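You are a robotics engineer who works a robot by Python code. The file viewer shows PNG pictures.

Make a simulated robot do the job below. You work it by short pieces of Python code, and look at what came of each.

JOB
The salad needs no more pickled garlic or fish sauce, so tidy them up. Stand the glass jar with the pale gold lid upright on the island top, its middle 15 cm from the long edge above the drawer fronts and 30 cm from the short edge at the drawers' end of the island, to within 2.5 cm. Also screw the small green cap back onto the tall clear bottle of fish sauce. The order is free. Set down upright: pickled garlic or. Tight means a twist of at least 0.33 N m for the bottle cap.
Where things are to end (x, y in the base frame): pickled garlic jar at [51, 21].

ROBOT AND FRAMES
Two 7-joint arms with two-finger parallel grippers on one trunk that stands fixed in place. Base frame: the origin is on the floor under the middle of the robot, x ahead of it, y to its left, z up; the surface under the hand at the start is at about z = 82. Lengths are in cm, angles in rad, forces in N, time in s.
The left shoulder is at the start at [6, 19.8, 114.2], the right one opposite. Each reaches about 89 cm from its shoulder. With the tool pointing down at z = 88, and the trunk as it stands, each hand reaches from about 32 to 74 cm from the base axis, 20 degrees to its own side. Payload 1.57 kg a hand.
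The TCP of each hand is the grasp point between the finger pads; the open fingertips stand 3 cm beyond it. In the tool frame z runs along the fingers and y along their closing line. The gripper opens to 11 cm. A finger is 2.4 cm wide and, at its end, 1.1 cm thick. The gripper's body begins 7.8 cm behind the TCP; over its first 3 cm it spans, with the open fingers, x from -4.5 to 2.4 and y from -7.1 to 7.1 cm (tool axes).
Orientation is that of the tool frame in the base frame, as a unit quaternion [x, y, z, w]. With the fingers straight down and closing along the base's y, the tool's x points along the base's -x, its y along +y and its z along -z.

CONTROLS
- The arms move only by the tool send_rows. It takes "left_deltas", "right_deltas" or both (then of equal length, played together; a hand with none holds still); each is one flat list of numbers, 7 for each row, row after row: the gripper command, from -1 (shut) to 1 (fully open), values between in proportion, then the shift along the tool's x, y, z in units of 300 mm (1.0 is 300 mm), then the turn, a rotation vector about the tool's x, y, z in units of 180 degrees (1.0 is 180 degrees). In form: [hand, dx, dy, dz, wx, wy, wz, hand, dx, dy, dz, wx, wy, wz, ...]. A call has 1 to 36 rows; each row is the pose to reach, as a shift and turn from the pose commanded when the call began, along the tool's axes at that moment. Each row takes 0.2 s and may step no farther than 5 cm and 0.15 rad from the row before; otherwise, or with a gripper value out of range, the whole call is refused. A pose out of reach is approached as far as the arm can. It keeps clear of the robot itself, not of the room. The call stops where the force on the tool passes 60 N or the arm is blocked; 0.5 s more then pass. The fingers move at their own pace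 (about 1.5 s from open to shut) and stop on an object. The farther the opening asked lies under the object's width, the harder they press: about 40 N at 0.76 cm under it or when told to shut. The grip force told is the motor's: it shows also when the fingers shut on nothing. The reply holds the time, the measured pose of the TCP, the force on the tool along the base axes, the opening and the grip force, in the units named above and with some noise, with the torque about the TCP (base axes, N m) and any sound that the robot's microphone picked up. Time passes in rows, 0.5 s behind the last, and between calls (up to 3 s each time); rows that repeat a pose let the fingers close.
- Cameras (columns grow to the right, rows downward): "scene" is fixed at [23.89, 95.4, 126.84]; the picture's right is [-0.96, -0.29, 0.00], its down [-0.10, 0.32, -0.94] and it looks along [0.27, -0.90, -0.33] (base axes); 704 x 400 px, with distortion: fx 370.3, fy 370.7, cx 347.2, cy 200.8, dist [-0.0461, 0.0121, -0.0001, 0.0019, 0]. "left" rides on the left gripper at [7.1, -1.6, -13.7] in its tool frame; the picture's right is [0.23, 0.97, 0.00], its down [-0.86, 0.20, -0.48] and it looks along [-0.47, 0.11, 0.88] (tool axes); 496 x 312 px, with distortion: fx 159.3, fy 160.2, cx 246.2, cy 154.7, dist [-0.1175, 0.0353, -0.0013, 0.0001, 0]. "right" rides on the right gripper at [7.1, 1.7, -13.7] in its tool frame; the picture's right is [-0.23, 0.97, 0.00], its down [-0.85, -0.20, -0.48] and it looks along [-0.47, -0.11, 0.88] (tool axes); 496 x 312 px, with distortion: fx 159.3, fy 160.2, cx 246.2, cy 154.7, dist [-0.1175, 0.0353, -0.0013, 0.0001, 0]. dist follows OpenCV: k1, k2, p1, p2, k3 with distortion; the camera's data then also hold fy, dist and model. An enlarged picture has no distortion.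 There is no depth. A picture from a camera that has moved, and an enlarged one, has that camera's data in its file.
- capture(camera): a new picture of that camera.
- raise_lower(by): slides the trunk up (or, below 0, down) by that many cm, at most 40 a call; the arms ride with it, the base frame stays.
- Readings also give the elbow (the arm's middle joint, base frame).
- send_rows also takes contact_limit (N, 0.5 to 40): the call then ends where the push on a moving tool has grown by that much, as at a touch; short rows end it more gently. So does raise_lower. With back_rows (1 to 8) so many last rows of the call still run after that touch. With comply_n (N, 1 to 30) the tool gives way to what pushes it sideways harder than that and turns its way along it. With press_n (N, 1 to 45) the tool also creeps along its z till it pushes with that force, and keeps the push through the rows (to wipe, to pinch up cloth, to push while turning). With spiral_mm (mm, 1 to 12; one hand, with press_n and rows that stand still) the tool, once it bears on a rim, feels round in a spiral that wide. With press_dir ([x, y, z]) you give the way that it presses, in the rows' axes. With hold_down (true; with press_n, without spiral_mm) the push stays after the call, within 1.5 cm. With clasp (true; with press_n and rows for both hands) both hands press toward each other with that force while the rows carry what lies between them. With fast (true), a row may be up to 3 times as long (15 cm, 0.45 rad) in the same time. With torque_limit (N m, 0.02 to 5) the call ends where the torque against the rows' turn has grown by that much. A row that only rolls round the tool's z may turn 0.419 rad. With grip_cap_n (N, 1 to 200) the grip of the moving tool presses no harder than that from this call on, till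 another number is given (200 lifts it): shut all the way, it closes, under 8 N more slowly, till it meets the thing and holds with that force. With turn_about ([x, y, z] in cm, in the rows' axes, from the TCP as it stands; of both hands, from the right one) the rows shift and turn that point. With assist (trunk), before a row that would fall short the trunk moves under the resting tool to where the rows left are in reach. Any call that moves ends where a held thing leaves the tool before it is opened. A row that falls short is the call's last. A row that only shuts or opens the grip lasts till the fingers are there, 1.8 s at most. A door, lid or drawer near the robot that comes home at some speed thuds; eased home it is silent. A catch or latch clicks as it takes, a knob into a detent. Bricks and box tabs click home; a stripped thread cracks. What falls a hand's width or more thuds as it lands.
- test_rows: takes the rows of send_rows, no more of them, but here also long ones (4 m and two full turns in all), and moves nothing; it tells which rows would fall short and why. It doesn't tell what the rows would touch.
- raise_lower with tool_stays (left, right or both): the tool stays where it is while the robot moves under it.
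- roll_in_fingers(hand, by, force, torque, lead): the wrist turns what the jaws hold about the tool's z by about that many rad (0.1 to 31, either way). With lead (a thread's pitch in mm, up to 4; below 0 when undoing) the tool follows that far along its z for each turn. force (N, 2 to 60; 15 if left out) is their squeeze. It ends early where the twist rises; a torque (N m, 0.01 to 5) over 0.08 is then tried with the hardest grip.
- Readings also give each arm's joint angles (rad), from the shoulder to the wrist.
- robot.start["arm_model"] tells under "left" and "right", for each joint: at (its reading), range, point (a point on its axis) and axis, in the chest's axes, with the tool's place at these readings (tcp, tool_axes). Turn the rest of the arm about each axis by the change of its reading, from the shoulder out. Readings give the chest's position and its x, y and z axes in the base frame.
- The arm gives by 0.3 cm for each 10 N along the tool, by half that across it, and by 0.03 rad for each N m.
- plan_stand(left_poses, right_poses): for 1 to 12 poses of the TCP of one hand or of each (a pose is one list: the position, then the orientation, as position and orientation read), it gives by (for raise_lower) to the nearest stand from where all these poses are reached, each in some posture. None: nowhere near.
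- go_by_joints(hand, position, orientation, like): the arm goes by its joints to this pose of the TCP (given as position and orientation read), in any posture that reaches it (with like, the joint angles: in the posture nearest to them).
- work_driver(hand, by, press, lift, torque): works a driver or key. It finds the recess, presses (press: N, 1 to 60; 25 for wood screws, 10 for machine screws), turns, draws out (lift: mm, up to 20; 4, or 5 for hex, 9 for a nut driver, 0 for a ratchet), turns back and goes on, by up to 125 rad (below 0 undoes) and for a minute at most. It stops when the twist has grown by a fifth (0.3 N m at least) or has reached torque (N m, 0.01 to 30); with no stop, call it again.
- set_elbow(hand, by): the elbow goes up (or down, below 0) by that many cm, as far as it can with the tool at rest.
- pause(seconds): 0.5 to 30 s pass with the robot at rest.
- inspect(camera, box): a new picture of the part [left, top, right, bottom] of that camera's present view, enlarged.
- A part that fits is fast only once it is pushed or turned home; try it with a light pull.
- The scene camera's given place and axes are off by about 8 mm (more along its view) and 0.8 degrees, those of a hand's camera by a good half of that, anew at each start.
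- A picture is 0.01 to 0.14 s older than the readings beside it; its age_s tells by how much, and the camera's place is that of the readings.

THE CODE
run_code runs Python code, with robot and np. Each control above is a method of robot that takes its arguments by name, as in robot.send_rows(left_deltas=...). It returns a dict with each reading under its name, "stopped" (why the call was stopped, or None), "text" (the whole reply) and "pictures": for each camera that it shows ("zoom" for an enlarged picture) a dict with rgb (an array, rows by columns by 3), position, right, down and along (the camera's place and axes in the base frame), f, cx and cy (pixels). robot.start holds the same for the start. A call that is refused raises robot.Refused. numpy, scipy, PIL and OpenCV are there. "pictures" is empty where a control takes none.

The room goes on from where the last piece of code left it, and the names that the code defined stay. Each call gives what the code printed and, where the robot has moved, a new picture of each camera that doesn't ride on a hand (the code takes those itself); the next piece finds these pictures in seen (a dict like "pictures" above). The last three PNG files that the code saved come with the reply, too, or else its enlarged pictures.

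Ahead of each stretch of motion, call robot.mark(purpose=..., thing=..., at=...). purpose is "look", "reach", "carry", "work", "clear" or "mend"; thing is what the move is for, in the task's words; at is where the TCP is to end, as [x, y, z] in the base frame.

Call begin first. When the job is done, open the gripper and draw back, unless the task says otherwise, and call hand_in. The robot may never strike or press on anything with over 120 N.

Request:
begin()

```text
The code runs in /workdir/runs/start0.
clock: 0.0
left_position: [41.56, 20.33, 118.25]
left_orientation: [0.001, 1.0, -0.001, -0.001]
left_force: [-0.1, 1.3, 0.0]
left_moment: [0.01, -0.03, -0.04]
left_grip_width: 10.98
left_finger_force: 0.1
left_joint angles: [1.302, -0.19, 1.421, 1.813, -0.161, 1.4, 0.141]
left_elbow: [7.94, 24.52, 144.5]
right_position: [44.52, -12.77, 118.25]
right_orientation: [0.001, 1.0, 0.0, 0.0]
right_force: [1.2, -0.4, 0.1]
right_moment: [0.0, 0.01, -0.01]
right_grip_width: 11.02
right_finger_force: 0.1
right_joint angles: [-1.164, 0.229, -0.878, 1.686, -0.162, 1.41, 0.326]
right_elbow: [12.4, -22.93, 144.17]
trunk travel left (down, up): [-59.0, 0.0]
chest position: [0.12, 0.05, 114.14]
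chest axes: [[1.0, -0.0002, -0.0011], [0.0002, 1.0, -0.0002], [0.0011, 0.0002, 1.0]]
at 0 s; pictures: scene
```

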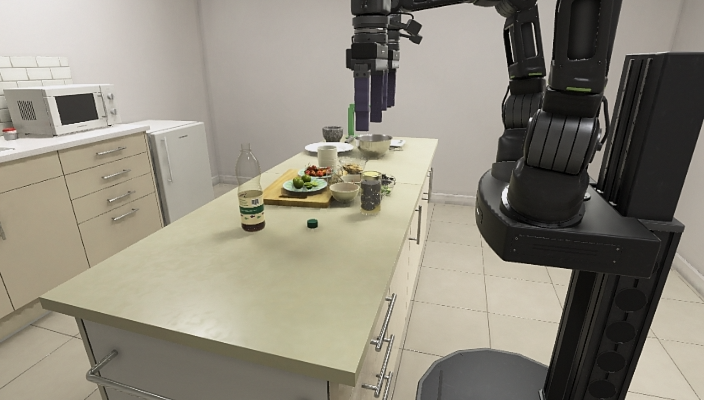

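```python
from PIL import Image
import json
print(robot.start.keys())
print(robot.start['arm_model'])
def save(p,name,scale=1):
    im=Image.fromarray(np.asarray(p['rgb']).astype(np.uint8))
    if scale!=1: im=im.resize((int(im.width*scale),int(im.height*scale)),Image.LANCZOS)
    im.save(name)
S0=robot.start['pictures']['scene']
print({k:v for k,v in S0.items() if k!='rgb'})
r=robot.inspect(camera='scene',box=[220,120,420,250]); Z0=r['pictures']['zoom']; save(Z0,'z0.png'); print({k:v for k,v in Z0.items() if k!='rgb'}, Z0['rgb'].shape)
L0=robot.capture(camera='left')['pictures']['left']; save(L0,'l0.png',2)
R0=robot.capture(camera='right')['pictures']['right']; save(R0,'r0.png',2)
print({k:v for k,v in L0.items() if k!='rgb'})
print({k:v for k,v in R0.items() if k!='rgb'})
```

```text
dict_keys(['stopped', 'text', 'clock', 'left_position', 'left_orientation', 'left_force', 'left_moment', 'left_grip_width', 'left_finger_force', 'left_joint angles', 'left_elbow', 'right_position', 'right_orientation', 'right_force', 'right_moment', 'right_grip_width', 'right_finger_force', 'right_joint angles', 'right_elbow', 'trunk travel left (down, up)', 'chest position', 'chest axes', 'pictures', 'arm_model'])
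{'left': {'at': [1.30289, -0.19076, 1.4207, 1.81305, -0.16127, 1.39975, 0.1419], 'range': [[-2.25147, 2.25147], [-1.46608, 2.05949], [-2.56563, 2.56563], [0.03491, 2.56563], [-2.86234, 2.86234], [-1.41372, 1.41372], [-3.00197, 3.00197]], 'point': [[5.89, 14.33, -15.02], [5.87, 19.82, 0.03], [5.39, 21.35, 9.14], [7.87, 24.53, 30.62], [19.01, 23.52, 32.32], [41.23, 20.34, 28.46], [41.24, 20.34, 21.46]], 'axis': [[-0.0011, 0.3428, 0.9394], [-0.9642, 0.2487, -0.0918], [0.0513, -0.1647, -0.985], [0.113, 0.9809, -0.1582], [-0.9756, 0.1397, 0.1694], [0.1417, 0.9899, 0.0001], [-0.0008, 0.0, 1.0]], 'slides': [False, False, False, False, False, False, False], 'tcp': [41.25, 20.34, 4.16], 'tool_axes': [[-1.0, 0.0003, -0.0008], [0.0003, 1.0, 0.0], [0.0008, 0.0, -1.0]]}, 'right': {'at': [-1.16413, 0.22951, -0.8772, 1.68634, -0.16144, 1.40988, 0.3255], 'range': [[-2.25147, 2.25147], [-1.46608, 2.05949], [-2.56563, 2.56563], [0.03491, 2.56563], [-2.86234, 2.86234], [-1.41372, 1.41372], [-3.00197, 3.00197]], 'point': [[5.89, -14.36, -15.03], [5.87, -19.86, 0.03], [6.69, -21.13, 9.14], [12.04, -23.02, 30.25], [22.79, -20.01, 32.09], [44.11, -12.83, 28.5], [44.13, -12.83, 21.5]], 'axis': [[0.0011, 0.343, -0.9393], [-0.9186, 0.3715, 0.1346], [0.0888, -0.1378, 0.9865], [-0.2911, 0.9435, 0.1581], [0.936, 0.3151, -0.1572], [-0.3192, 0.9477, -0.0008], [0.0031, 0.0002, -1.0]], 'slides': [False, False, False, False, False, False, False], 'tcp': [44.19, -12.83, 4.2], 'tool_axes': [[-1.0, 0.0007, -0.0031], [0.0007, 1.0, 0.0002], [0.0031, 0.0002, -1.0]]}}
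{'position': array([ 23.89,  95.4 , 126.84]), 'right': array([-0.9584, -0.2855,  0.    ]), 'down': array([-0.095 ,  0.3189, -0.943 ]), 'along': array([ 0.2692, -0.9038, -0.3327]), 'f': 370.3, 'cx': 347.2, 'cy': 200.8, 'fy': 370.7, 'dist': array([-0.0461,  0.0121, -0.0001,  0.0019,  0.    ]), 'model': 'radial', 'age_s': 0.042}
{'position': array([ 23.89,  95.4 , 126.84]), 'right': array([-0.9584, -0.2855,  0.    ]), 'down': array([-0.095 ,  0.3189, -0.943 ]), 'along': array([ 0.2692, -0.9038, -0.3327]), 'f': 1122.6, 'cx': 436.0, 'cy': 246.6, 'age_s': 0.042} (397, 704, 3)
{'position': array([ 34.4 ,  18.66, 131.94]), 'right': array([-2.268e-01,  9.740e-01,  6.000e-04]), 'down': array([0.8565, 0.1991, 0.4762]), 'along': array([ 0.4636,  0.1085, -0.8793]), 'f': 159.3, 'cx': 246.2, 'cy': 154.7, 'fy': 160.2, 'dist': array([-1.175e-01,  3.530e-02, -1.300e-03,  1.000e-04,  0.000e+00]), 'model': 'radial', 'age_s': 0.027}
{'position': array([ 37.26, -11.11, 131.93]), 'right': array([ 0.2269,  0.9739, -0.001 ]), 'down': array([ 0.8553, -0.1987,  0.4785]), 'along': array([ 0.4659, -0.1094, -0.8781]), 'f': 159.3, 'cx': 246.2, 'cy': 154.7, 'fy': 160.2, 'dist': array([-1.175e-01,  3.530e-02, -1.300e-03,  1.000e-04,  0.000e+00]), 'model': 'radial', 'age_s': 0.039}
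at 0 s; pictures: z0.png, l0.png, r0.png
```

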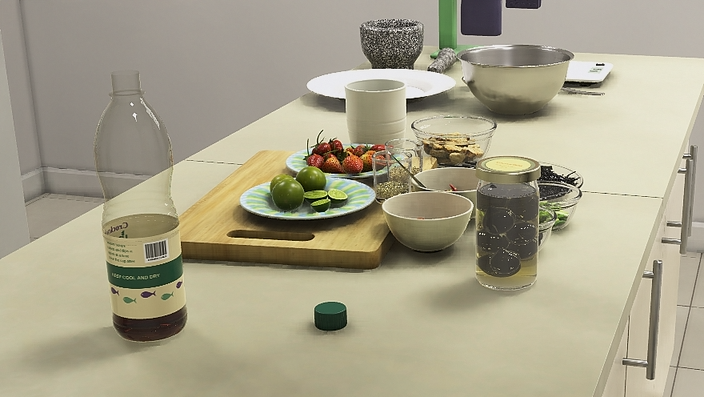

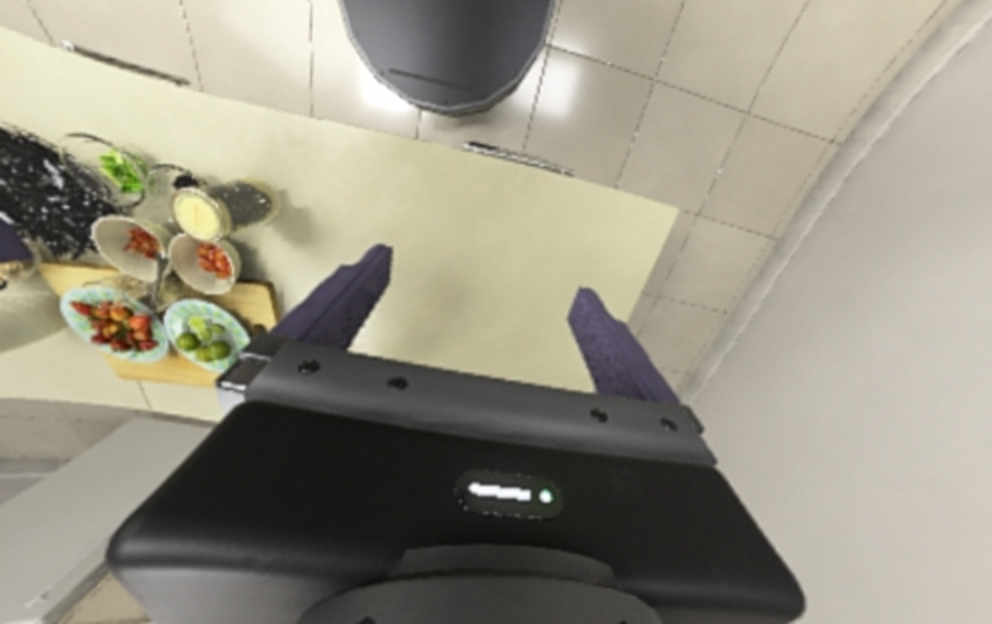

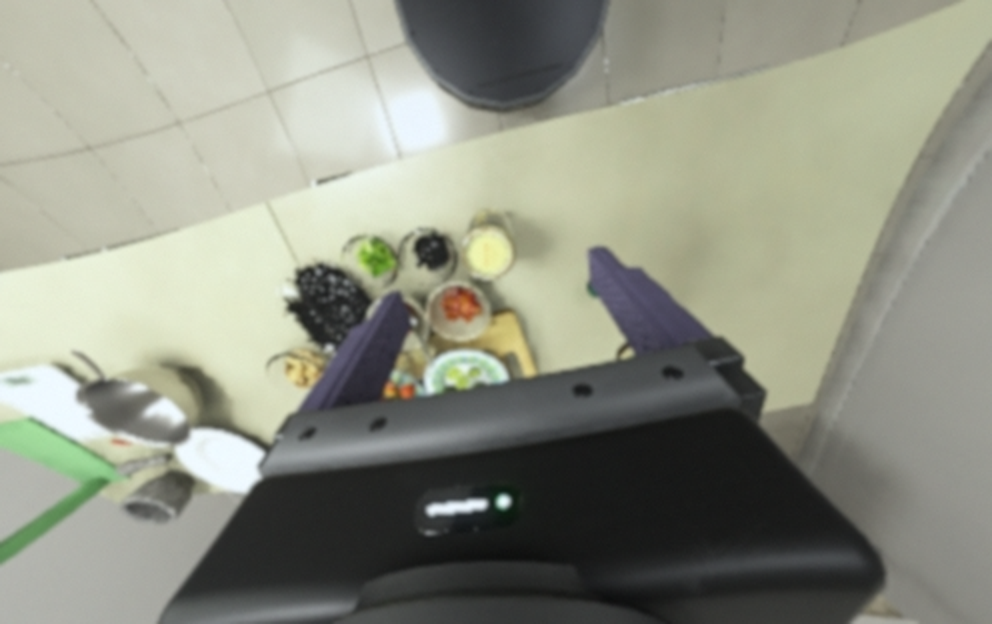

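```python
import cv2
from scipy.spatial.transform import Rotation as Rot
def ray(p,u,v):
    fx=p['f']; fy=p.get('fy',fx)
    if 'dist' in p and p['dist'] is not None:
        K=np.array([[fx,0,p['cx']],[0,fy,p['cy']],[0,0,1.]])
        n=cv2.undistortPointsIter(np.array([[[u,v]]],float),K,np.array(p['dist'],float),None,None,(cv2.TERM_CRITERIA_COUNT|cv2.TERM_CRITERIA_EPS,100,1e-9))[0,0]
    else: n=[(u-p['cx'])/fx,(v-p['cy'])/fy]
    d=np.array(p['right'])*n[0]+np.array(p['down'])*n[1]+np.array(p['along'])
    return np.array(p['position'],float),d/np.linalg.norm(d)
def onz(p,u,v,z):
    o,d=ray(p,u,v); return o+d*(z-o[2])/d[2]
def proj(p,X):
    X=np.array(X,float)-np.array(p['position']); x=X@p['right']/(X@p['along']); y=X@p['down']/(X@p['along'])
    if 'dist' in p and p['dist'] is not None:
        k1,k2,p1,p2,k3=p['dist']; r2=x*x+y*y; c=1+k1*r2+k2*r2*r2+k3*r2**3
        x,y=x*c+2*p1*x*y+p2*(r2+2*x*x), y*c+p1*(r2+2*y*y)+2*p2*x*y
    return np.array([p['f']*x+p['cx'],p.get('fy',p['f'])*y+p['cy']])
def tri(*rays):
    A=np.zeros((3,3));b=np.zeros(3)
    for o,d in rays:
        M=np.eye(3)-np.outer(d,d);A+=M;b+=M@o
    X=np.linalg.solve(A,b)
    return X,[float(np.linalg.norm((np.eye(3)-np.outer(d,d))@(X-o))) for o,d in rays]
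def zoom(cam,box,name):
    p=robot.inspect(camera=cam,box=box)['pictures']['zoom']; save(p,name); print(name,p['rgb'].shape,p['f'],p['cx'],p['cy']); return p
np.set_printoptions(precision=3,suppress=True)
ZB=zoom('scene',[200,135,304,239],'zb.png')
ZC=zoom('scene',[283,203,343,243],'zc.png')
ZJ=zoom('scene',[335,160,405,225],'zj.png')
```

```text
zb.png (397, 704, 3) 1400.1 715.1 251.0
zc.png (397, 704, 3) 3668.2 691.4 -22.0
zj.png (397, 704, 3) 2261.4 212.7 249.2
at 0 s; pictures: zb.png, zc.png, zj.png
```

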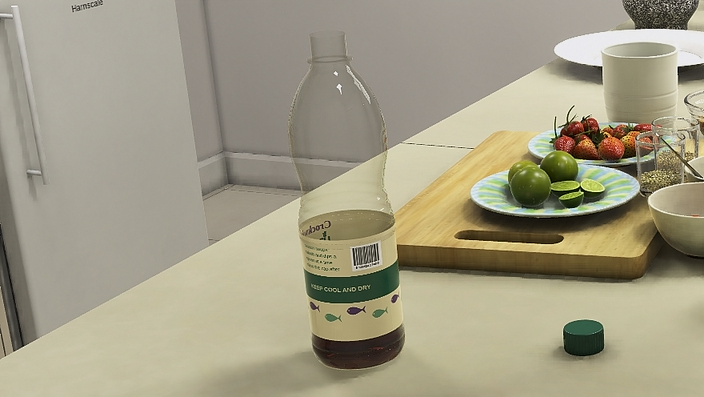

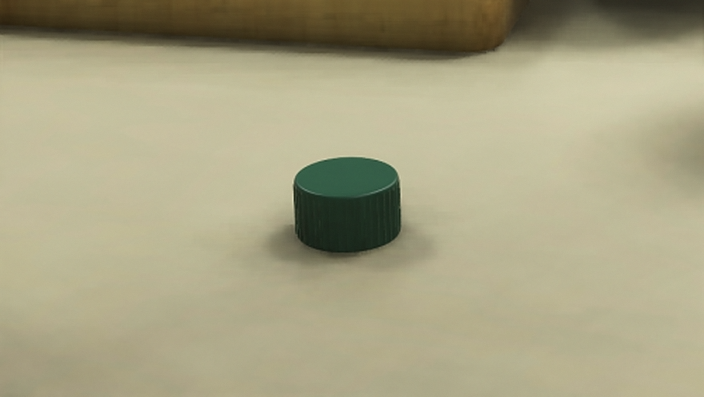

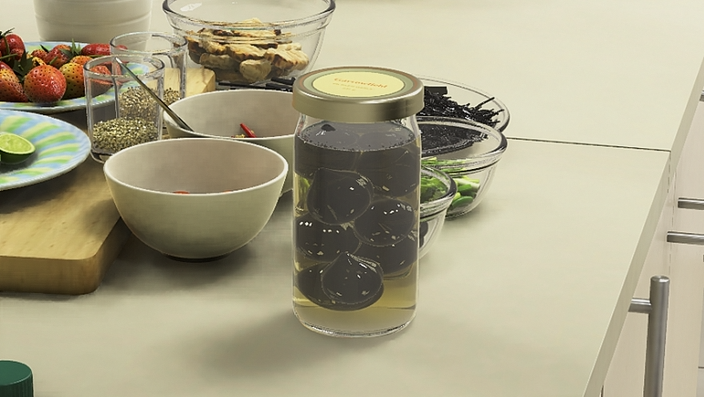

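```python
ZLJ=zoom('left',[70,70,170,140],'zlj.png')
ZRJ=zoom('right',[205,90,335,190],'zrj.png')
ZLC=zoom('left',[215,50,385,200],'zlc.png')
```

```text
zlj.png (312, 496, 3) 638.4 795.8 371.3
zrj.png (312, 496, 3) 475.2 171.4 201.9
zlc.png (312, 496, 3) 302.7 133.4 217.8
at 0 s; pictures: zlj.png, zrj.png, zlc.png
```

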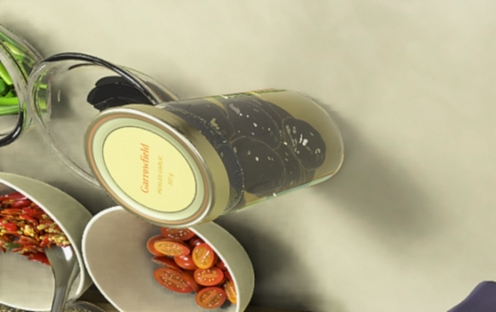

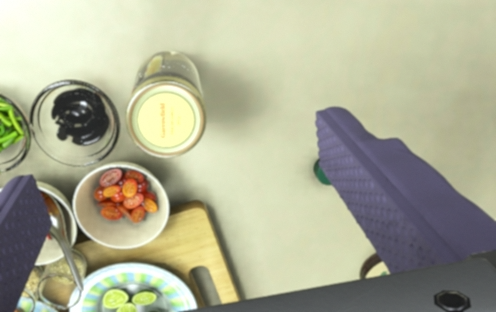

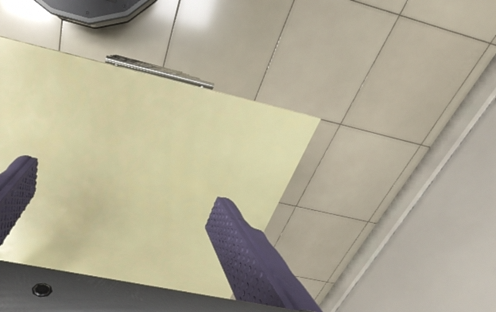

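```python
print('lid',tri(ray(ZJ,358,83),ray(ZLJ,149,168),ray(ZRJ,166,120)))
print('lid LR',tri(ray(ZLJ,149,168),ray(ZRJ,166,120)))
print('corner',tri(ray(ZLC,321,119),ray(S0,356,373)))
for z in (81.5,82,82.5):
    print(z,'corner L',onz(ZLC,321,119,z),'S',onz(S0,356,373,z), 'far corner',onz(S0,40,298,z))
    print(' edge L',onz(ZLC,0,38,z),onz(ZLC,265,230,z), 'S',onz(S0,438,139,z))
    print(' jar base', onz(ZJ,355,310,z),' cap base',onz(ZC,348,231,z),'cap top',onz(ZC,347,177,z+1.7),' bottle base',onz(ZB,359,349,z))
print('cap R',onz(ZRJ,314,170,83))
```

```text
lid (array([ 48.93 , -14.212,  96.213]), [0.1782034222612234, 0.20856004219711627, 0.1251375784676244])
lid LR (array([ 49.149, -14.355,  95.775]), [0.0019309887176739435, 0.0019309887176591422])
corner (array([36.19 , 50.432, 81.038]), [0.3537048097226252, 0.3537048097226124])
81.5 corner L [36.52  50.218 81.5  ] S [35.71  50.882 81.5  ] far corner [106.106  51.326  81.5  ]
 edge L [36.778 -0.389 81.5  ] [57.836 50.336 81.5  ] S [  36.721 -170.72    81.5  ]
 jar base [ 50.018 -20.237  81.5  ]  cap base [64.058 -2.074 81.5  ] cap top [64.139 -2.337 83.2  ]  bottle base [81.466  3.417 81.5  ]
82 corner L [36.499 49.905 82.   ] S [35.58  51.373 82.   ] far corner [105.2    51.812  82.   ]
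 edge L [36.754 -0.201 82.   ] [57.604 50.022 82.   ] S [  36.579 -167.785   82.   ]
 jar base [ 49.73  -18.961  82.   ]  cap base [63.615 -0.999 82.   ] cap top [63.678 -1.217 83.7  ]  bottle base [80.832  4.432 82.   ]
82.5 corner L [36.478 49.593 82.5  ] S [35.45  51.864 82.5  ] far corner [104.293  52.298  82.5  ]
 edge L [36.731 -0.012 82.5  ] [57.372 49.708 82.5  ] S [  36.438 -164.85    82.5  ]
 jar base [ 49.442 -17.686  82.5  ]  cap base [63.172  0.076 82.5  ] cap top [63.216 -0.097 84.2  ]  bottle base [80.197  5.446 82.5  ]
cap R [62.87  -0.567 83.   ]
at 0 s; pictures: none, as the robot has not moved
```

```python
ZF=zoom('scene',[335,65,415,140],'zf.png')
ZN=zoom('scene',[225,135,265,165],'zn.png')
ZK=zoom('scene',[316,345,396,395],'zk.png')
for nm,P in (('L',robot.start['left_position']),('R',robot.start['right_position'])):
    P=np.array(P)
    for sy in (1,-1):
        print(nm,sy,[proj(ZF,P+[sx*1.2,sy*yy,-3]) for sx in (1,-1) for yy in (5.5,6.6)])
```

```text
zf.png (397, 704, 3) 1939.0 205.8 715.1
zn.png (397, 704, 3) 4839.5 1696.2 865.7
zk.png (397, 704, 3) 2851.0 285.1 -1116.5
L 1 [array([253.786, 362.765]), array([245.861, 367.423]), array([316.891, 365.778]), array([309.788, 370.522])]
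L -1 [array([322.435, 322.413]), array([328.392, 318.911]), array([378.352, 324.735]), array([383.679, 321.178])]
R 1 [array([364.482, 263.361]), array([360.038, 265.637]), array([409.266, 264.836]), array([405.235, 267.141])]
R -1 [array([404.599, 242.816]), array([408.224, 240.959]), array([445.633, 244.041]), array([448.917, 242.163])]
at 0 s; pictures: zf.png, zn.png, zk.png
```

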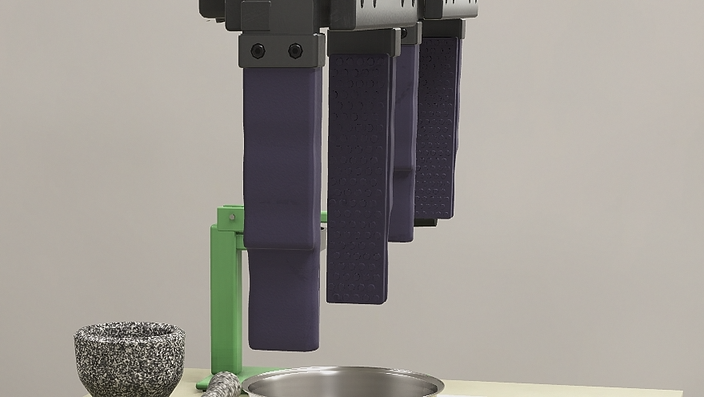

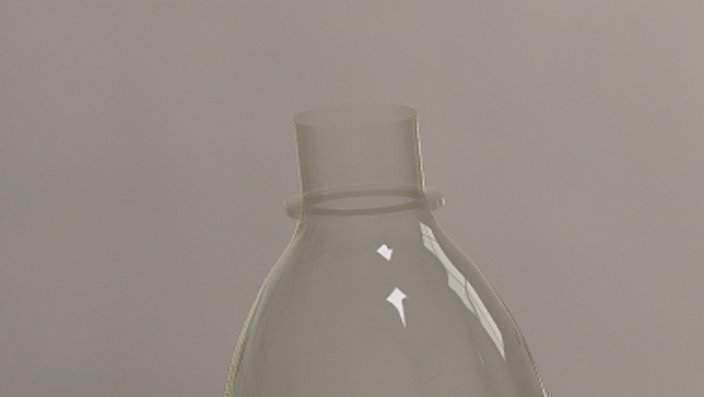

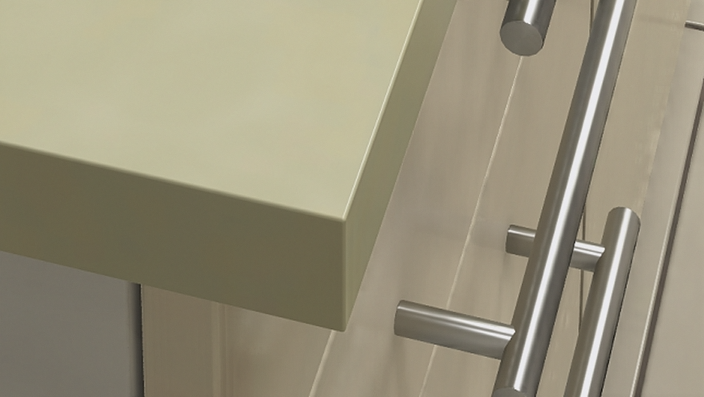

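```python
from scipy.optimize import least_squares
def adj(p,e):
    # e: 3 shift (camera axes, cm), 3 rotation (camera axes, rad)
    C=np.array([p['right'],p['down'],p['along']]).T
    q=dict(p); q['position']=np.array(p['position'])+C@e[:3]
    C2=C@Rot.from_rotvec(e[3:]).as_matrix()
    q['right'],q['down'],q['along']=C2.T
    return q
ZE1=zoom('scene',[400,125,460,165],'ze1.png')
ZE2=zoom('scene',[20,275,100,325],'ze2.png')
ZE3=zoom('scene',[235,165,305,215],'ze3.png')
```

```text
ze1.png (397, 704, 3) 3645.0 -465.5 749.1
ze2.png (397, 704, 3) 2773.2 2575.4 -568.3
ze3.png (397, 704, 3) 2923.4 964.5 283.9
at 0 s; pictures: ze1.png, ze2.png, ze3.png
```

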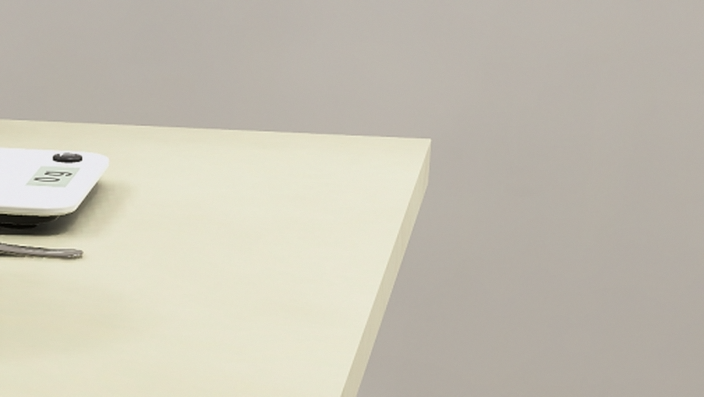

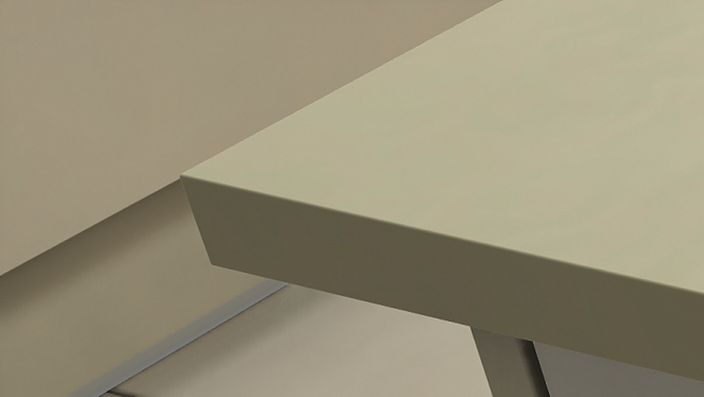

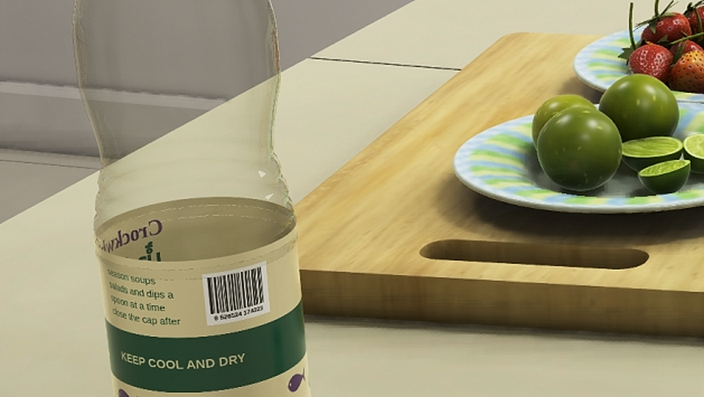

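```python
ZLF=zoom('left',[170,105,320,175],'zlf.png')
ZRF=zoom('right',[170,105,320,175],'zrf.png')
ZLB=zoom('left',[50,115,150,200],'zlb.png')
```

```text
zlf.png (312, 496, 3) 508.1 252.1 204.0
zrf.png (312, 496, 3) 508.1 252.1 204.0
zlb.png (312, 496, 3) 530.9 777.2 144.0
at 0 s; pictures: zlf.png, zrf.png, zlb.png
```

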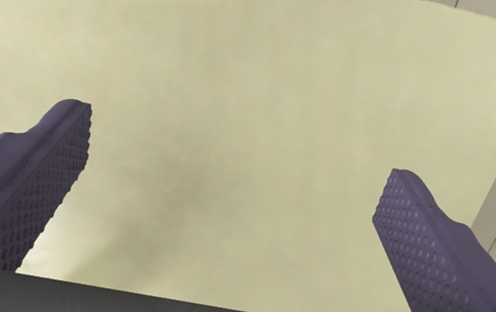

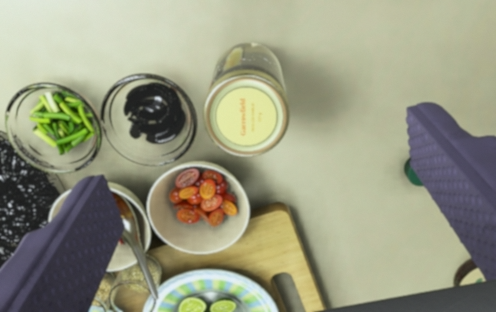

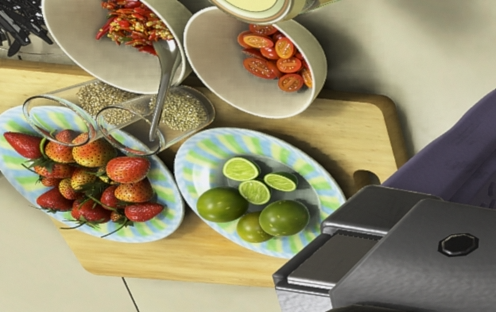

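```python
ST=robot.start
def pose(r,h): return np.array(r[h+'_position'],float),Rot.from_quat(r[h+'_orientation']).as_matrix()
PL,RL=pose(ST,'left');PR,RR=pose(ST,'right')
for nm,Z,P,R in(('L',ZLF,PL,RL),('R',ZRF,PR,RR)):
    print(nm,[proj(Z,P+R@[sx*1.2,sy*5.5,3]) for sx in(1,-1) for sy in(-1,1)])
def res(x,verbose=False):
    eS,eL,eR=x[0:6],x[6:12],x[12:18]; zt,cx_,cy_,th,W,Ln,sm=x[18:25]; lid=x[25:28]; la=x[28:31]; lb=x[31:34]; lc=x[34:37]; tip=x[37]
    E={'S':eS,'L':eL,'R':eR}; out=[]
    def ob(c,p,uv,X,s):
        d=(proj(adj(p,E[c]),X)-uv); out.extend(d/s)
        if verbose: print(c,uv,d)
    ex=np.array([np.cos(th),np.sin(th),0]);ey=np.array([-np.sin(th),np.cos(th),0]);C=np.array([cx_,cy_,zt])
    ob('S',ZJ,(358,83),lid,2);ob('L',ZLJ,(149,168),lid,1.5);ob('R',ZRF,(246,118),lid,1)
    ob('S',ZJ,(355,314),[lid[0],lid[1],zt],3)
    ob('S',ZK,(344,219),C,3);ob('L',ZLC,(321,119),C,1)
    ob('S',ZE2,(181,176),C+W*ex,3);ob('S',ZE1,(431,139),C-Ln*ey,2)
    ob('S',ZE3,(312,58),C+W*ex-sm*ey,2);ob('S',ZJ,(670,151),C-sm*ey,2);ob('R',R0,(132.8,100.8),C-sm*ey,1)
    ob('S',ZE3,(580,148),la,3);ob('L',ZLB,(284,217),la,2)
    ob('S',ZE3,(639,110),lb,3);ob('L',ZLB,(222,205),lb,2)
    ob('S',ZE3,(664,168),lc,3);ob('L',ZLB,(280,181),lc,2)
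    out.append((onz(adj(ZLC,eL),0,38,zt)-C)@ex/0.2); out.append((onz(adj(ZLC,eL),265,230,zt)-C)@ey/0.2)
    ob('S',ZF,(281,350.5),PL+RL@[0,6.5,tip],2.5);ob('S',ZF,(354,303.2),PL+RL@[0,-5.5,tip],2)
    ob('S',ZF,(409,242.5),PR+RR@[1.2,6.5,tip],2);ob('S',ZF,(450,219),PR+RR@[1.2,-5.5,tip],2)
    for c,Z,P,R,uvs in(('L',ZLF,PL,RL,[(91,103),(393,168),(87,160),(373,220)]),('R',ZRF,PR,RR,[(104,176),(407,107),(124,228),(411,165)])):
        for uv,(sx,sy) in zip(uvs,[(1,-1),(1,1),(-1,-1),(-1,1)]): ob(c,Z,uv,P+R@[sx*1.15,sy*5.5,tip],3)
    out.extend(eS/[.6,.6,1.2,.012,.012,.012]);out.extend(eL/[.35,.35,.6,.007,.007,.007]);out.extend(eR/[.35,.35,.6,.007,.007,.007])
    out.append((zt-82)/0.6); out.append((tip-3)/0.1)
    return np.array(out)
x0=np.r_[np.zeros(18),82,36,51,0,70,200,100,49,-14,96,76,-22,87,74,-26,87,72,-22,86,3]
sol=least_squares(res,x0);x=sol.x;res(x,True)
sd=np.sqrt(np.diag(np.linalg.inv(sol.jac.T@sol.jac)))
print(x);print(sd)
eS,eL,eR=x[0:6],x[6:12],x[12:18];ZT=x[18]
print('cap',onz(adj(ZC,eS),348,231,ZT),onz(adj(ZC,eS),347,177,ZT+1.7),'bottle',onz(adj(ZB,eS),359,349,ZT))
```

```text
L [array([99.942, 95.989]), array([408.694, 164.524]), array([ 93.922, 160.195]), array([385.235, 220.715])]
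R [array([ 96.686, 165.423]), array([405.121,  98.168]), array([119.827, 221.531]), array([410.796, 162.1  ])]
S (358, 83) [0.243 0.469]
L (149, 168) [-0.294  0.684]
R (246, 118) [-0.222 -0.219]
S (355, 314) [-0.333  3.96 ]
S (344, 219) [-0.012 -0.275]
L (321, 119) [0.546 0.525]
S (181, 176) [ 0.664 -0.409]
S (431, 139) [0.008 0.003]
S (312, 58) [-0.437  0.156]
S (670, 151) [-0.201 -0.673]
R (132.8, 100.8) [-0.056  0.354]
S (580, 148) [-0.113 -0.085]
L (284, 217) [ 0.004 -0.143]
S (639, 110) [-0.677 -0.491]
L (222, 205) [ 0.023 -0.801]
S (664, 168) [0.146 0.098]
L (280, 181) [-0.006  0.176]
S (281, 350.5) [-0.725 -0.133]
S (354, 303.2) [ 0.288 -1.163]
S (409, 242.5) [0.344 0.421]
S (450, 219) [ 0.231 -0.073]
L (91, 103) [ 1.24  -1.069]
L (393, 168) [-0.47 -1.16]
L (87, 160) [0.066 1.67 ]
L (373, 220) [-1.386 -0.831]
R (104, 176) [-0.876 -1.971]
R (407, 107) [-0.307  0.593]
R (124, 228) [ 0.813 -1.297]
R (411, 165) [1.253 2.61 ]
[  0.052  -0.546   1.879  -0.012  -0.002   0.007   0.243  -0.032  -0.504
   0.      0.008   0.005  -0.074  -0.193  -0.232   0.003  -0.003   0.002
  82.237  36.166  50.981  -0.     69.175 198.743  99.272  49.076 -14.584
  95.056  77.705 -23.273  86.833  77.122 -28.807  87.096  73.655 -23.379
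  86.178   3.026]
[0.201 0.165 0.573 0.001 0.002 0.002 0.095 0.101 0.16  0.003 0.004 0.003
 0.124 0.118 0.185 0.005 0.006 0.005 0.26  0.146 0.307 0.002 0.51  1.655
 0.67  0.108 0.152 0.185 0.344 0.463 0.31  0.351 0.514 0.318 0.316 0.453
 0.311 0.094]
cap [62.91   0.926 82.237] [62.911  0.822 83.937] bottle [79.72   5.904 82.237]
at 0 s; pictures: none, as the robot has not moved
```

```python
def onaxis(p,u,v,xy):
    o,d=ray(p,u,v); t=((np.array(xy)-o[:2])@d[:2])/(d[:2]@d[:2]); X=o+t*d
    n=np.array([d[1],-d[0]])/np.linalg.norm(d[:2])
    return round(float(X[2]),2),round(float((X[:2]-xy)@n),2)
B0=np.array([79.72,5.9])
zn=adj(ZN,eS);zb=adj(ZB,eS);zc=adj(ZC,eS);zj=adj(ZJ,eS)
for uv in [(293,120),(416,111),(284,207),(445,199)]: print('neck',onaxis(zn,*uv,B0))
for uv in [(289,135),(386,128),(302,195),(385,188),(299,225),(395,218),(312,340),(405,333)]: print('body',onaxis(zb,*uv,B0))
for uv in [(293,185),(400,182),(347,177),(296,234),(401,229)]: print('cap',onaxis(zc,*uv,[62.9,0.9]))
for uv in [(293,95),(424,97),(358,83),(294,108),(294,200),(420,200)]: print('jar',onaxis(zj,*uv,[49.08,-14.58]))
def Rdown(yaw):
    return Rot.from_euler('z',yaw,degrees=True).as_matrix()@np.array([[-1,0,0],[0,1,0],[0,0,-1.]])
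def Rside(head,pitch):
    # tool z heads along 'head' (deg), pitched down by 'pitch'; tool x (camera) up
    h,p=np.radians([head,pitch]); z=np.array([np.cos(h)*np.cos(p),np.sin(h)*np.cos(p),-np.sin(p)])
    xx=np.array([np.cos(h)*np.sin(p),np.sin(h)*np.sin(p),np.cos(p)]); return np.array([xx,np.cross(z,xx),z]).T
def Rside2(head,pitch):
    return Rside(head,pitch)@np.diag([-1,-1,1.])
def PQ(P,R): return [float(v) for v in P]+[float(v) for v in Rot.from_matrix(R).as_quat()]
for P in ([79.7,5.9,107],[66,3,108],[63,1,108],[60,3,110],[62.9,0.9,85.5]):
    print(P,robot.plan_stand(right_poses=[PQ(P,Rdown(0))])['text'], '| L', robot.plan_stand(left_poses=[PQ(P,Rdown(0))])['text'])
```

```text
neck (106.94, -1.19)
neck (106.98, 1.29)
neck (105.14, -1.56)
neck (105.1, 1.7)
body (99.77, -3.36)
body (99.74, 3.57)
body (95.13, -2.93)
body (95.11, 3.09)
body (92.83, -3.39)
body (92.69, 3.62)
body (83.48, -3.41)
body (83.2, 3.59)
cap (83.81, -1.58)
cap (83.74, 1.57)
cap (83.97, 0.02)
cap (82.22, -1.56)
cap (82.22, 1.55)
jar (94.45, -3.3)
jar (94.42, 3.35)
jar (95.09, -0.0)
jar (93.76, -3.24)
jar (88.8, -3.22)
jar (88.9, 3.28)
[79.7, 5.9, 107] by: None | L by: None
[66, 3, 108] by: None | L by: None
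[63, 1, 108] by: None | L by: None
[60, 3, 110] by: None | L by: None
[62.9, 0.9, 85.5] by: 0.0 | L by: 0.0
at 0 s; pictures: scene
```

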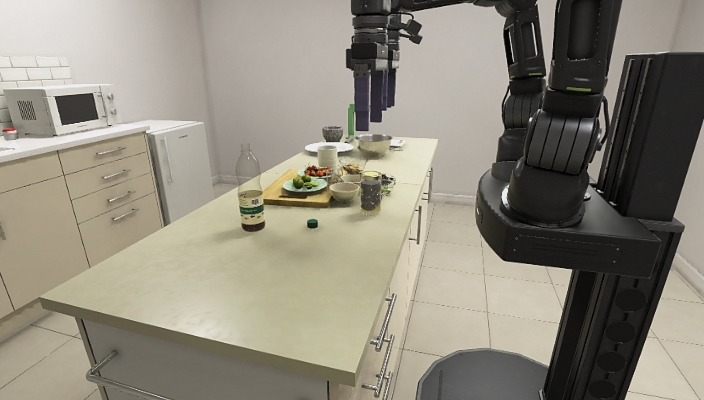

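```python
AM=ST['arm_model']; CH=np.array(ST['chest position']); CA=np.array(ST['chest axes']).T
def fk(h,q,full=False):
    m=AM[h]; R=np.eye(3); t=np.zeros(3); pts=[]
    for i in range(7):
        p=np.array(m['point'][i]); a=np.array(m['axis'][i]); a=a/np.linalg.norm(a)
        pts.append(CH+CA@(R@p+t))
        Ri=Rot.from_rotvec(a*(q[i]-m['at'][i])).as_matrix()
        t=R@(p-Ri@p)+t; R=R@Ri
    P=CH+CA@(R@np.array(m['tcp'])+t); Rt=CA@R@np.array(m['tool_axes']).T
    return (P,Rt,np.array(pts)) if full else (P,Rt)
def ik(h,P,R,q0,w=0.02,margin=0.0):
    rg=np.array(AM[h]['range']); lo,hi=rg[:,0]+margin,rg[:,1]-margin
    q0=np.clip(q0,lo+1e-4,hi-1e-4)
    def f(q):
        p,r=fk(h,q); return np.r_[p-P,30*Rot.from_matrix(r@R.T).as_rotvec(),w*(q-q0)]
    s=least_squares(f,q0,bounds=(lo,hi)); return s.x,np.linalg.norm(s.fun[:6])
qL=np.array(ST['left_joint angles']);qR=np.array(ST['right_joint angles'])
print(fk('left',qL),fk('right',qR))
for y in (-4,0,4,8):
  for xx in (46,50,53,56,59):
    q,e=ik('right',np.array([xx,y,112]),Rdown(0),qR,margin=0.05)
    print(xx,y,round(e,2),q,robot.plan_stand(right_poses=[PQ([xx,y,112],Rdown(0)),PQ([xx,y,108],Rdown(0))])['text'])
```

```text
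(array([ 41.373,  20.338, 118.258]), array([[-1.   ,  0.003, -0.   ],
       [ 0.003,  1.   , -0.001],
       [ 0.   , -0.001, -1.   ]])) (array([ 44.329, -12.84 , 118.309]), array([[-1.   ,  0.002,  0.002],
       [ 0.002,  1.   , -0.   ],
       [-0.002, -0.   , -1.   ]]))
46 -4 0.0 [-1.115  0.47  -0.773  1.677 -0.002  1.249  0.378] by: 0.0
50 -4 0.0 [-0.996  0.581 -0.736  1.513  0.049  1.293  0.309] by: 0.0
53 -4 0.0 [-0.907  0.666 -0.706  1.374  0.08   1.337  0.271] by: 0.0
56 -4 0.42 [-0.745  0.703 -0.53   1.245  0.     1.364  0.306] by: 0.0
59 -4 1.44 [-0.682  0.761 -0.496  1.146  0.     1.364  0.29 ] by: None
46 0 0.0 [-1.127  0.545 -0.732  1.608  0.041  1.266  0.428] by: 0.0
50 0 0.0 [-1.012  0.65  -0.7    1.441  0.081  1.316  0.367] by: 0.0
53 0 0.0 [-0.922  0.73  -0.668  1.298  0.102  1.364  0.334] by: 0.0
56 0 0.88 [-0.769  0.75  -0.486  1.199  0.     1.364  0.377] by: None
59 0 1.92 [-0.71   0.806 -0.461  1.101 -0.     1.364  0.358] by: None
46 4 0.0 [-1.133  0.624 -0.692  1.523  0.081  1.292  0.477] by: 0.0
50 4 0.0 [-1.022  0.725 -0.665  1.351  0.112  1.347  0.423] by: 0.0
53 4 0.5 [-0.849  0.747 -0.467  1.236  0.     1.364  0.469] by: 0.0
56 4 1.46 [-0.79   0.802 -0.445  1.143  0.     1.364  0.444] by: None
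59 4 2.52 [-0.736  0.856 -0.427  1.048  0.     1.364  0.422] by: None
46 8 0.0 [-1.135  0.709 -0.655  1.418  0.118  1.325  0.526] by: 0.0
50 8 0.29 [-0.921  0.753 -0.437  1.258  0.     1.364  0.564] by: 0.0
53 8 1.18 [-0.864  0.805 -0.421  1.17   0.     1.364  0.534] by: None
56 8 2.16 [-0.81   0.858 -0.407  1.079  0.     1.364  0.507] by: None
59 8 3.24 [-0.76   0.91  -0.394  0.986  0.     1.364  0.483] by: None
at 0 s; pictures: scene
```

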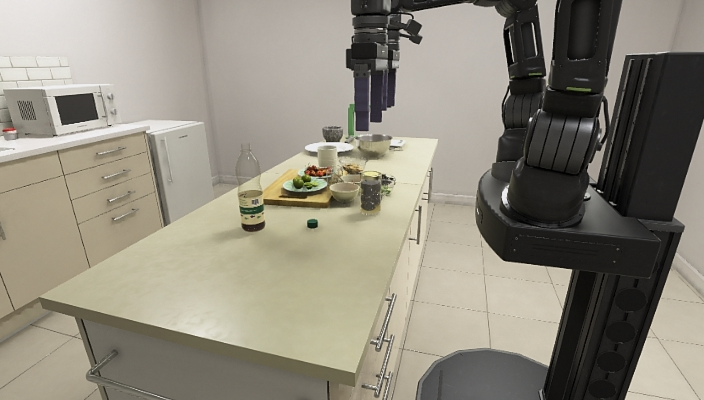

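```python
from scipy.spatial.transform import Slerp
from scipy.interpolate import CubicSpline
CMD={'left':[PL.copy(),RL.copy(),11.0],'right':[PR.copy(),RR.copy(),11.0]}
def ease(n,a=0.3):
    t=(np.arange(n)+0.5)/n; v=np.minimum(1,np.minimum(t,1-t)/a); v=np.sin(v*np.pi/2); s=np.cumsum(v); return s/s[-1]
def bez(pts,s):
    pts=[np.array(p,float) for p in pts]
    u=np.linspace(0,1,200)[:,None]; c=[np.tile(p,(200,1)) for p in pts]
    while len(c)>1: c=[(1-u)*a+u*b for a,b in zip(c[:-1],c[1:])]
    c=c[0]; L=np.r_[0,np.cumsum(np.linalg.norm(np.diff(c,axis=0),axis=1))]
    if L[-1]<1e-9: return np.tile(pts[0],(len(s),1))
    return np.array([np.interp(s*L[-1],L,c[:,k]) for k in range(3)]).T
def path(start,P,R,w,n,via=(),a=0.3):
    P0,R0_,w0=start; s=ease(n,a); ps=bez([P0,*via,P],s)
    rv=Rot.from_matrix(R@R0_.T).as_rotvec()
    return [[ps[i],Rot.from_rotvec(rv*s[i]).as_matrix()@R0_,w0+(w-w0)*s[i]] for i in range(n)]
def rows(h,traj):
    P0,R0_,_=CMD[h]; out=[]
    for P,R,w in traj:
        out+=[float(np.clip(w/5.5-1,-1,1)),*(R0_.T@(P-P0)/30),*(Rot.from_matrix(R0_.T@R).as_rotvec()/np.pi)]
    return [float(v) for v in out]
def brief(r):
    print('t',r['clock'],'stopped:',r['stopped'])
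    for h in('left','right'):
        print(h,r[h+'_position'],r[h+'_orientation'],'F',r[h+'_force'],'M',r[h+'_moment'],'w',r[h+'_grip_width'],r[h+'_finger_force'],'q',r[h+'_joint angles'])
    for k in r:
        if k not in ST: print(k,r[k])
LAST=ST
def go(left=None,right=None,**kw):
    global LAST
    a={h+'_deltas':rows(h,t) for h,t in(('left',left),('right',right)) if t is not None}
    r=robot.send_rows(**a,**kw); LAST=r
    for h,t in(('left',left),('right',right)):
        if t is not None:
            CMD[h]=[np.array(t[-1][0]),np.array(t[-1][1]),t[-1][2]]
            if r['stopped'] or 'press_n' in kw or 'comply_n' in kw: CMD[h][:2]=pose(r,h)
    brief(r); return r
def test(left=None,right=None):
    a={h+'_deltas':rows(h,t) for h,t in(('left',left),('right',right)) if t is not None}
    print(robot.test_rows(**a)['text'])
for head,pitch in((-20,25),(-30,25),(-40,25),(-30,15),(-30,35)):
    q,e=ik('left',np.array([79.7,5.9,91]),Rside2(head,pitch),qL,margin=0.05)
    q2,e2=ik('left',np.array([51,1,91]),Rside2(head,pitch),q,margin=0.05)
    print(head,pitch,round(e,2),q,fk('left',q,True)[2][3],round(e2,2),q2,fk('left',q2,True)[2][3])
Rb=Rside2(-30,25); G=np.array([79.7,5.9,91.])
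t1=path(CMD['left'],G-9*Rb[:,2],Rb,11,14); t2=path(t1[-1],G,Rb,11,4); t3=path(t2[-1],[51,1,91],Rb,11,10)
test(left=t1+t2+t3)
t1=path(CMD['right'],[62.9,0.9,85.5],Rdown(90),6,18)
test(right=t1)
print(robot.plan_stand(right_poses=[PQ([51.2,21,97],Rdown(0)),PQ([51.2,21,92],Rdown(0))])['text'])
```

```text
-20 25 0.0 [ 0.205  1.174  0.358  1.339 -0.073 -0.348 -0.713] [ 35.345  27.417 120.757] 0.0 [ 0.207  0.92   0.398  2.413  0.055 -1.184 -0.737] [ 32.237  29.193 127.811]
-30 25 0.0 [ 0.374  1.241  0.565  1.262 -0.552 -0.141 -0.536] [ 34.75   30.954 117.65 ] 0.0 [ 0.398  0.892  0.461  2.405 -0.172 -0.975 -0.807] [ 30.596  33.729 126.991]
-40 25 0.0 [ 0.582  1.47   1.015  1.124 -0.843  0.211 -0.75 ] [ 33.442  33.802 110.359] 0.0 [ 0.728  0.972  0.68   2.359 -0.314 -0.68  -1.025] [ 27.679  40.33  122.711]
-30 15 0.0 [ 0.554  1.411  0.807  1.273 -0.779 -0.242 -0.62 ] [ 33.562  33.856 111.636] 0.0 [ 0.733  1.165  0.626  2.379 -0.435 -1.053 -1.049] [ 29.307  40.153 116.82 ]
-30 35 0.0 [ 0.029  1.128  0.068  1.188 -1.754 -0.149  1.117] [ 35.366  23.867 123.287] 0.0 [-0.814  0.829 -0.604  2.385 -0.28  -0.835  0.174] [ 24.467  10.688 137.32 ]
left hand would fall short: row 12, 13, 14, 15, 16, 17, 18, 19, 20, 21, 22, 27, 28 (row 12: joint 1, 2 at its end (1 is at the shoulder); short by 1.2 cm and 0.035 rad; another posture of the arm reaches the last pose; with assist the robot looks for a place from which the rows are in reach)
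every row is in reach
by: None
at 0 s; pictures: scene
```

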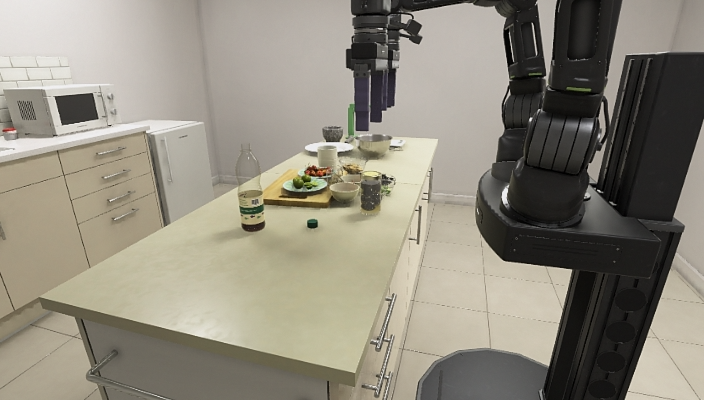

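```python
Rb=Rside2(-30,25)
Ppre=G-10*Rb[:,2]
qpre,e=ik('left',Ppre,Rb,np.array([0.4,1.0,0.5,1.7,-0.3,-0.4,-0.7]));print(Ppre,qpre,e)
for s in np.linspace(0,1,9):
    P,R,pts=fk('left',qL+(qpre-qL)*s,True); print(P,R[:,2],pts[3])
for head,pitch in((20,45),(40,45),(30,60),(0,45)):
    print(head,pitch,robot.plan_stand(right_poses=[PQ([51.2,21,95],Rside2(head,pitch)),PQ([51.2,21,90.5],Rside2(head,pitch)),PQ([49.1,-14.6,90.5],Rside2(head,pitch))])['text'])
print(robot.plan_stand(right_poses=[PQ([51.2,21,92],Rdown(0))])['text'],robot.plan_stand(right_poses=[PQ([51.2,21,95],Rdown(0))])['text'])
print(ik('right',np.array([51.2,21,95]),Rdown(0),qR))
for via in ([[55,30,116]],[[50,10,112]],[[45,22,100]],[[62,20,118]]):
  for hd in (-15,-30):
    Rb_=Rside2(hd,25)
    t1=path(CMD['left'],G-9*Rb_[:,2],Rb_,11,14,via=via); t2=path(t1[-1],G,Rb_,11,4); t3=path(t2[-1],[51,1,91],Rb,11,10)
    print(via,hd,end=' ');test(left=t1+t2+t3)
```

```text
[71.851 10.432 95.226] [ 0.58   0.957  0.628  1.714 -0.414 -0.257 -0.666] 1.3758206799692536e-05
[ 41.373  20.338 118.258] [-0.    -0.001 -1.   ] [  8.029  24.604 144.743]
[ 46.896  20.838 117.769] [ 0.186 -0.14  -0.973] [  9.076  28.804 143.699]
[ 52.321  21.059 116.896] [ 0.342 -0.258 -0.903] [ 10.875  32.516 142.055]
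[ 57.47   20.916 115.342] [ 0.468 -0.349 -0.812] [ 13.329  35.559 139.888]
[ 62.157  20.259 112.911] [ 0.567 -0.41  -0.714] [ 16.3    37.788 137.282]
[ 66.165  18.935 109.548] [ 0.645 -0.444 -0.622] [ 19.614  39.101 134.323]
[ 69.263  16.841 105.335] [ 0.704 -0.457 -0.543] [ 23.077  39.447 131.097]
[ 71.221  13.972 100.47 ] [ 0.75  -0.458 -0.477] [ 26.483  38.825 127.682]
[71.851 10.432 95.226] [ 0.785 -0.453 -0.423] [ 29.629  37.291 124.153]
20 45 by: 0.0
40 45 by: 0.0
30 60 by: None
0 45 by: 0.0
by: None by: None
(array([-0.94 ,  1.307, -0.487,  0.893,  0.226,  1.238,  0.641]), np.float64(6.34299181272077e-05))
[[55, 30, 116]] -15 left hand would fall short: row 16, 17, 18, 19, 20, 21, 24, 25, 26, 27, 28 (row 16: joint 1, 2 at its end (1 is at the shoulder); short by 2.0 cm and 0.0 rad; another posture of the arm reaches the last pose; with assist the robot looks for a place from which the rows are in reach)
[[55, 30, 116]] -30 left hand would fall short: row 11, 12, 13, 14, 15, 16, 17, 18, 19, 20, 21, 22, 27, 28 (row 11: joint 1, 2 at its end (1 is at the shoulder); short by 1.0 cm and 0.035 rad; another posture of the arm reaches the last pose; with assist the robot looks for a place from which the rows are in reach)
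[[50, 10, 112]] -15 left hand would fall short: row 9, 16, 17, 18, 19, 20, 21, 24, 25, 26, 27, 28 (row 9: joint 1 at its end (1 is at the shoulder); short by 1.1 cm and 0.035 rad; another posture of the arm reaches the last pose; with assist the robot looks for a place from which the rows are in reach)
[[50, 10, 112]] -30 left hand would fall short: row 12, 13, 14, 15, 16, 17, 18, 19, 20, 21, 22, 27, 28 (row 12: joint 1, 2 at its end (1 is at the shoulder); short by 0.6 cm and 0.017 rad; another posture of the arm reaches the last pose; with assist the robot looks for a place from which the rows are in reach)
[[45, 22, 100]] -15 left hand would fall short: row 8, 16, 17, 18, 19, 20, 21, 24, 25, 26, 27, 28 (row 8: joint 1 at its end (1 is at the shoulder); short by 0.6 cm and 0.017 rad; another posture of the arm reaches the last pose; with assist the robot looks for a place from which the rows are in reach)
[[45, 22, 100]] -30 left hand would fall short: row 27, 28 (row 27: joint 2, 5 at its end (1 is at the shoulder); short by 1.8 cm and 0.017 rad; another posture of the arm reaches the last pose; with assist the robot looks for a place from which the rows are in reach)
[[62, 20, 118]] -15 left hand would fall short: row 16, 17, 18, 19, 20, 21, 24, 25, 26, 27, 28 (row 16: joint 1, 2 at its end (1 is at the shoulder); short by 2.0 cm and 0.0 rad; another posture of the arm reaches the last pose; with assist the robot looks for a place from which the rows are in reach)
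[[62, 20, 118]] -30 left hand would fall short: row 12, 13, 14, 15, 16, 17, 18, 19, 20, 21, 22, 27, 28 (row 12: joint 1, 2 at its end (1 is at the shoulder); short by 2.5 cm and 0.07 rad; another posture of the arm reaches the last pose; with assist the robot looks for a place from which the rows are in reach)
at 0 s; pictures: scene
```

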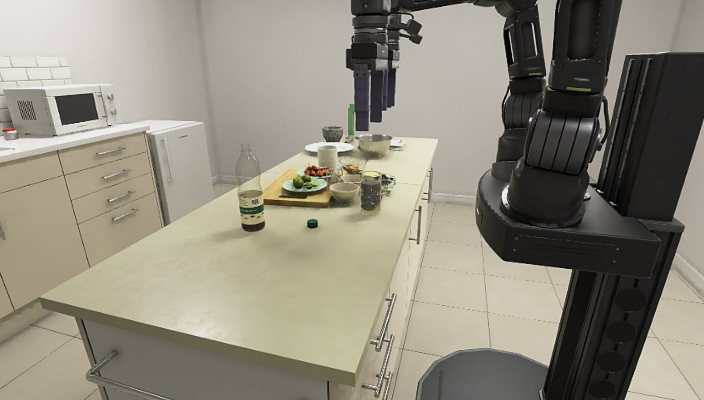

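```python
robot.mark(purpose='reach',thing='small green cap',at=[62.9,0.9,85.7])
r=go(right=path(CMD['right'],[62.9,0.9,90],Rdown(90),6,17,via=[[61,0,106]]))
A1=zoom('right',[206,110,286,170],'a1.png')
A2=zoom('scene',[283,195,343,235],'a2.png')
RA=r
```

```text
t 4.7 stopped: None
left [41.62, 20.41, 118.14] [0.001, 1.0, -0.002, -0.002] F [0.0, 0.3, 0.3] M [-0.01, -0.01, -0.02] w 10.98 0.1 q [1.304, -0.19, 1.424, 1.808, -0.161, 1.405, 0.143]
right [62.74, 0.93, 90.16] [0.707, -0.707, 0.001, 0.001] F [-0.2, 0.1, -0.4] M [0.02, -0.02, -0.01] w 5.89 0.0 q [-0.497, 1.201, -0.337, 0.972, -0.019, 1.115, -1.213]
right joints allow a turn about the tool's z of [4.538, -2.094]
a1.png (312, 496, 3) 821.3 248.9 232.4
a2.png (397, 704, 3) 3668.2 691.4 57.2
at 5 s; pictures: scene, a1.png, a2.png
```

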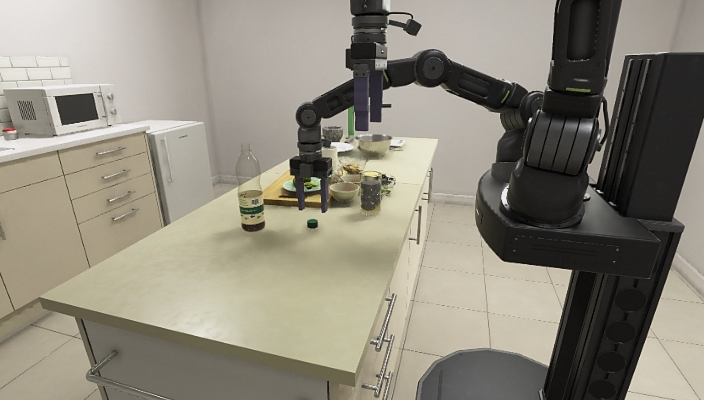

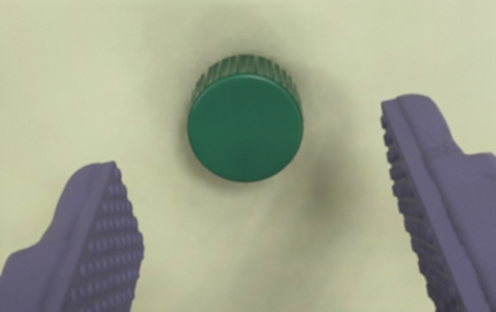

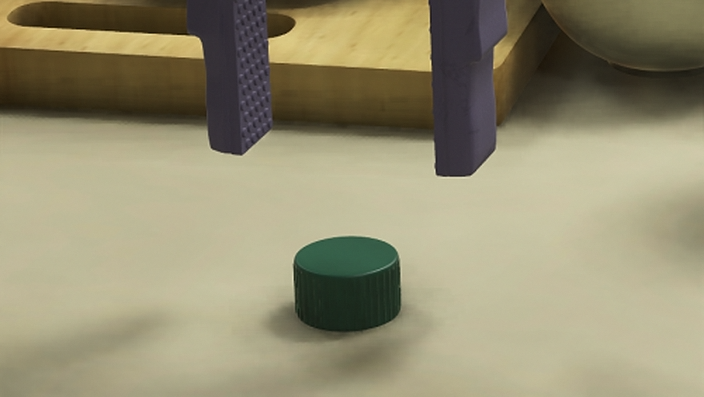

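```python
PA,RAm=pose(RA,'right')
a1=adj(A1,eR);a2=adj(A2,eS)
print([ (sx,sy,proj(a1,PA+RAm@[sx*1.15,sy*2.95,3])) for sx in(1,-1) for sy in(-1,1)])
print([ (sx,sy,proj(a2,PA+RAm@[sx*1.15,sy*2.95,3])) for sx in(1,-1) for sy in(-1,1)])
print(tri(ray(a1,245.5,127.5),ray(a2,347,256.5)))
for z in (83.7,84,84.3): print(z,onz(a1,245.5,127.5,z),np.linalg.norm(onz(a1,187.5,128,z)-onz(a1,303,128,z)))
print(RAm.T@(A1['position']-PA))
```

```text
[(1, -1, array([113.41 , 158.597])), (1, 1, array([376.202, 100.778])), (-1, -1, array([143.13 , 246.499])), (-1, 1, array([392.039, 194.978]))]
[(1, -1, array([268.616, 132.755])), (1, 1, array([455.376, 152.284])), (-1, -1, array([237.984, 160.603])), (-1, 1, array([427.941, 180.936]))]
(array([62.922,  0.891, 83.961]), [0.037385728504147855, 0.03738572850413809])
83.7 [62.982  1.002 83.7  ] 3.0365972794103318
84 [62.954  0.891 84.   ] 2.9918157156365095
84.3 [62.926  0.78  84.3  ] 2.947034151862681
[  7.179   1.65  -13.75 ]
at 5 s; pictures: none, as the robot has not moved
```

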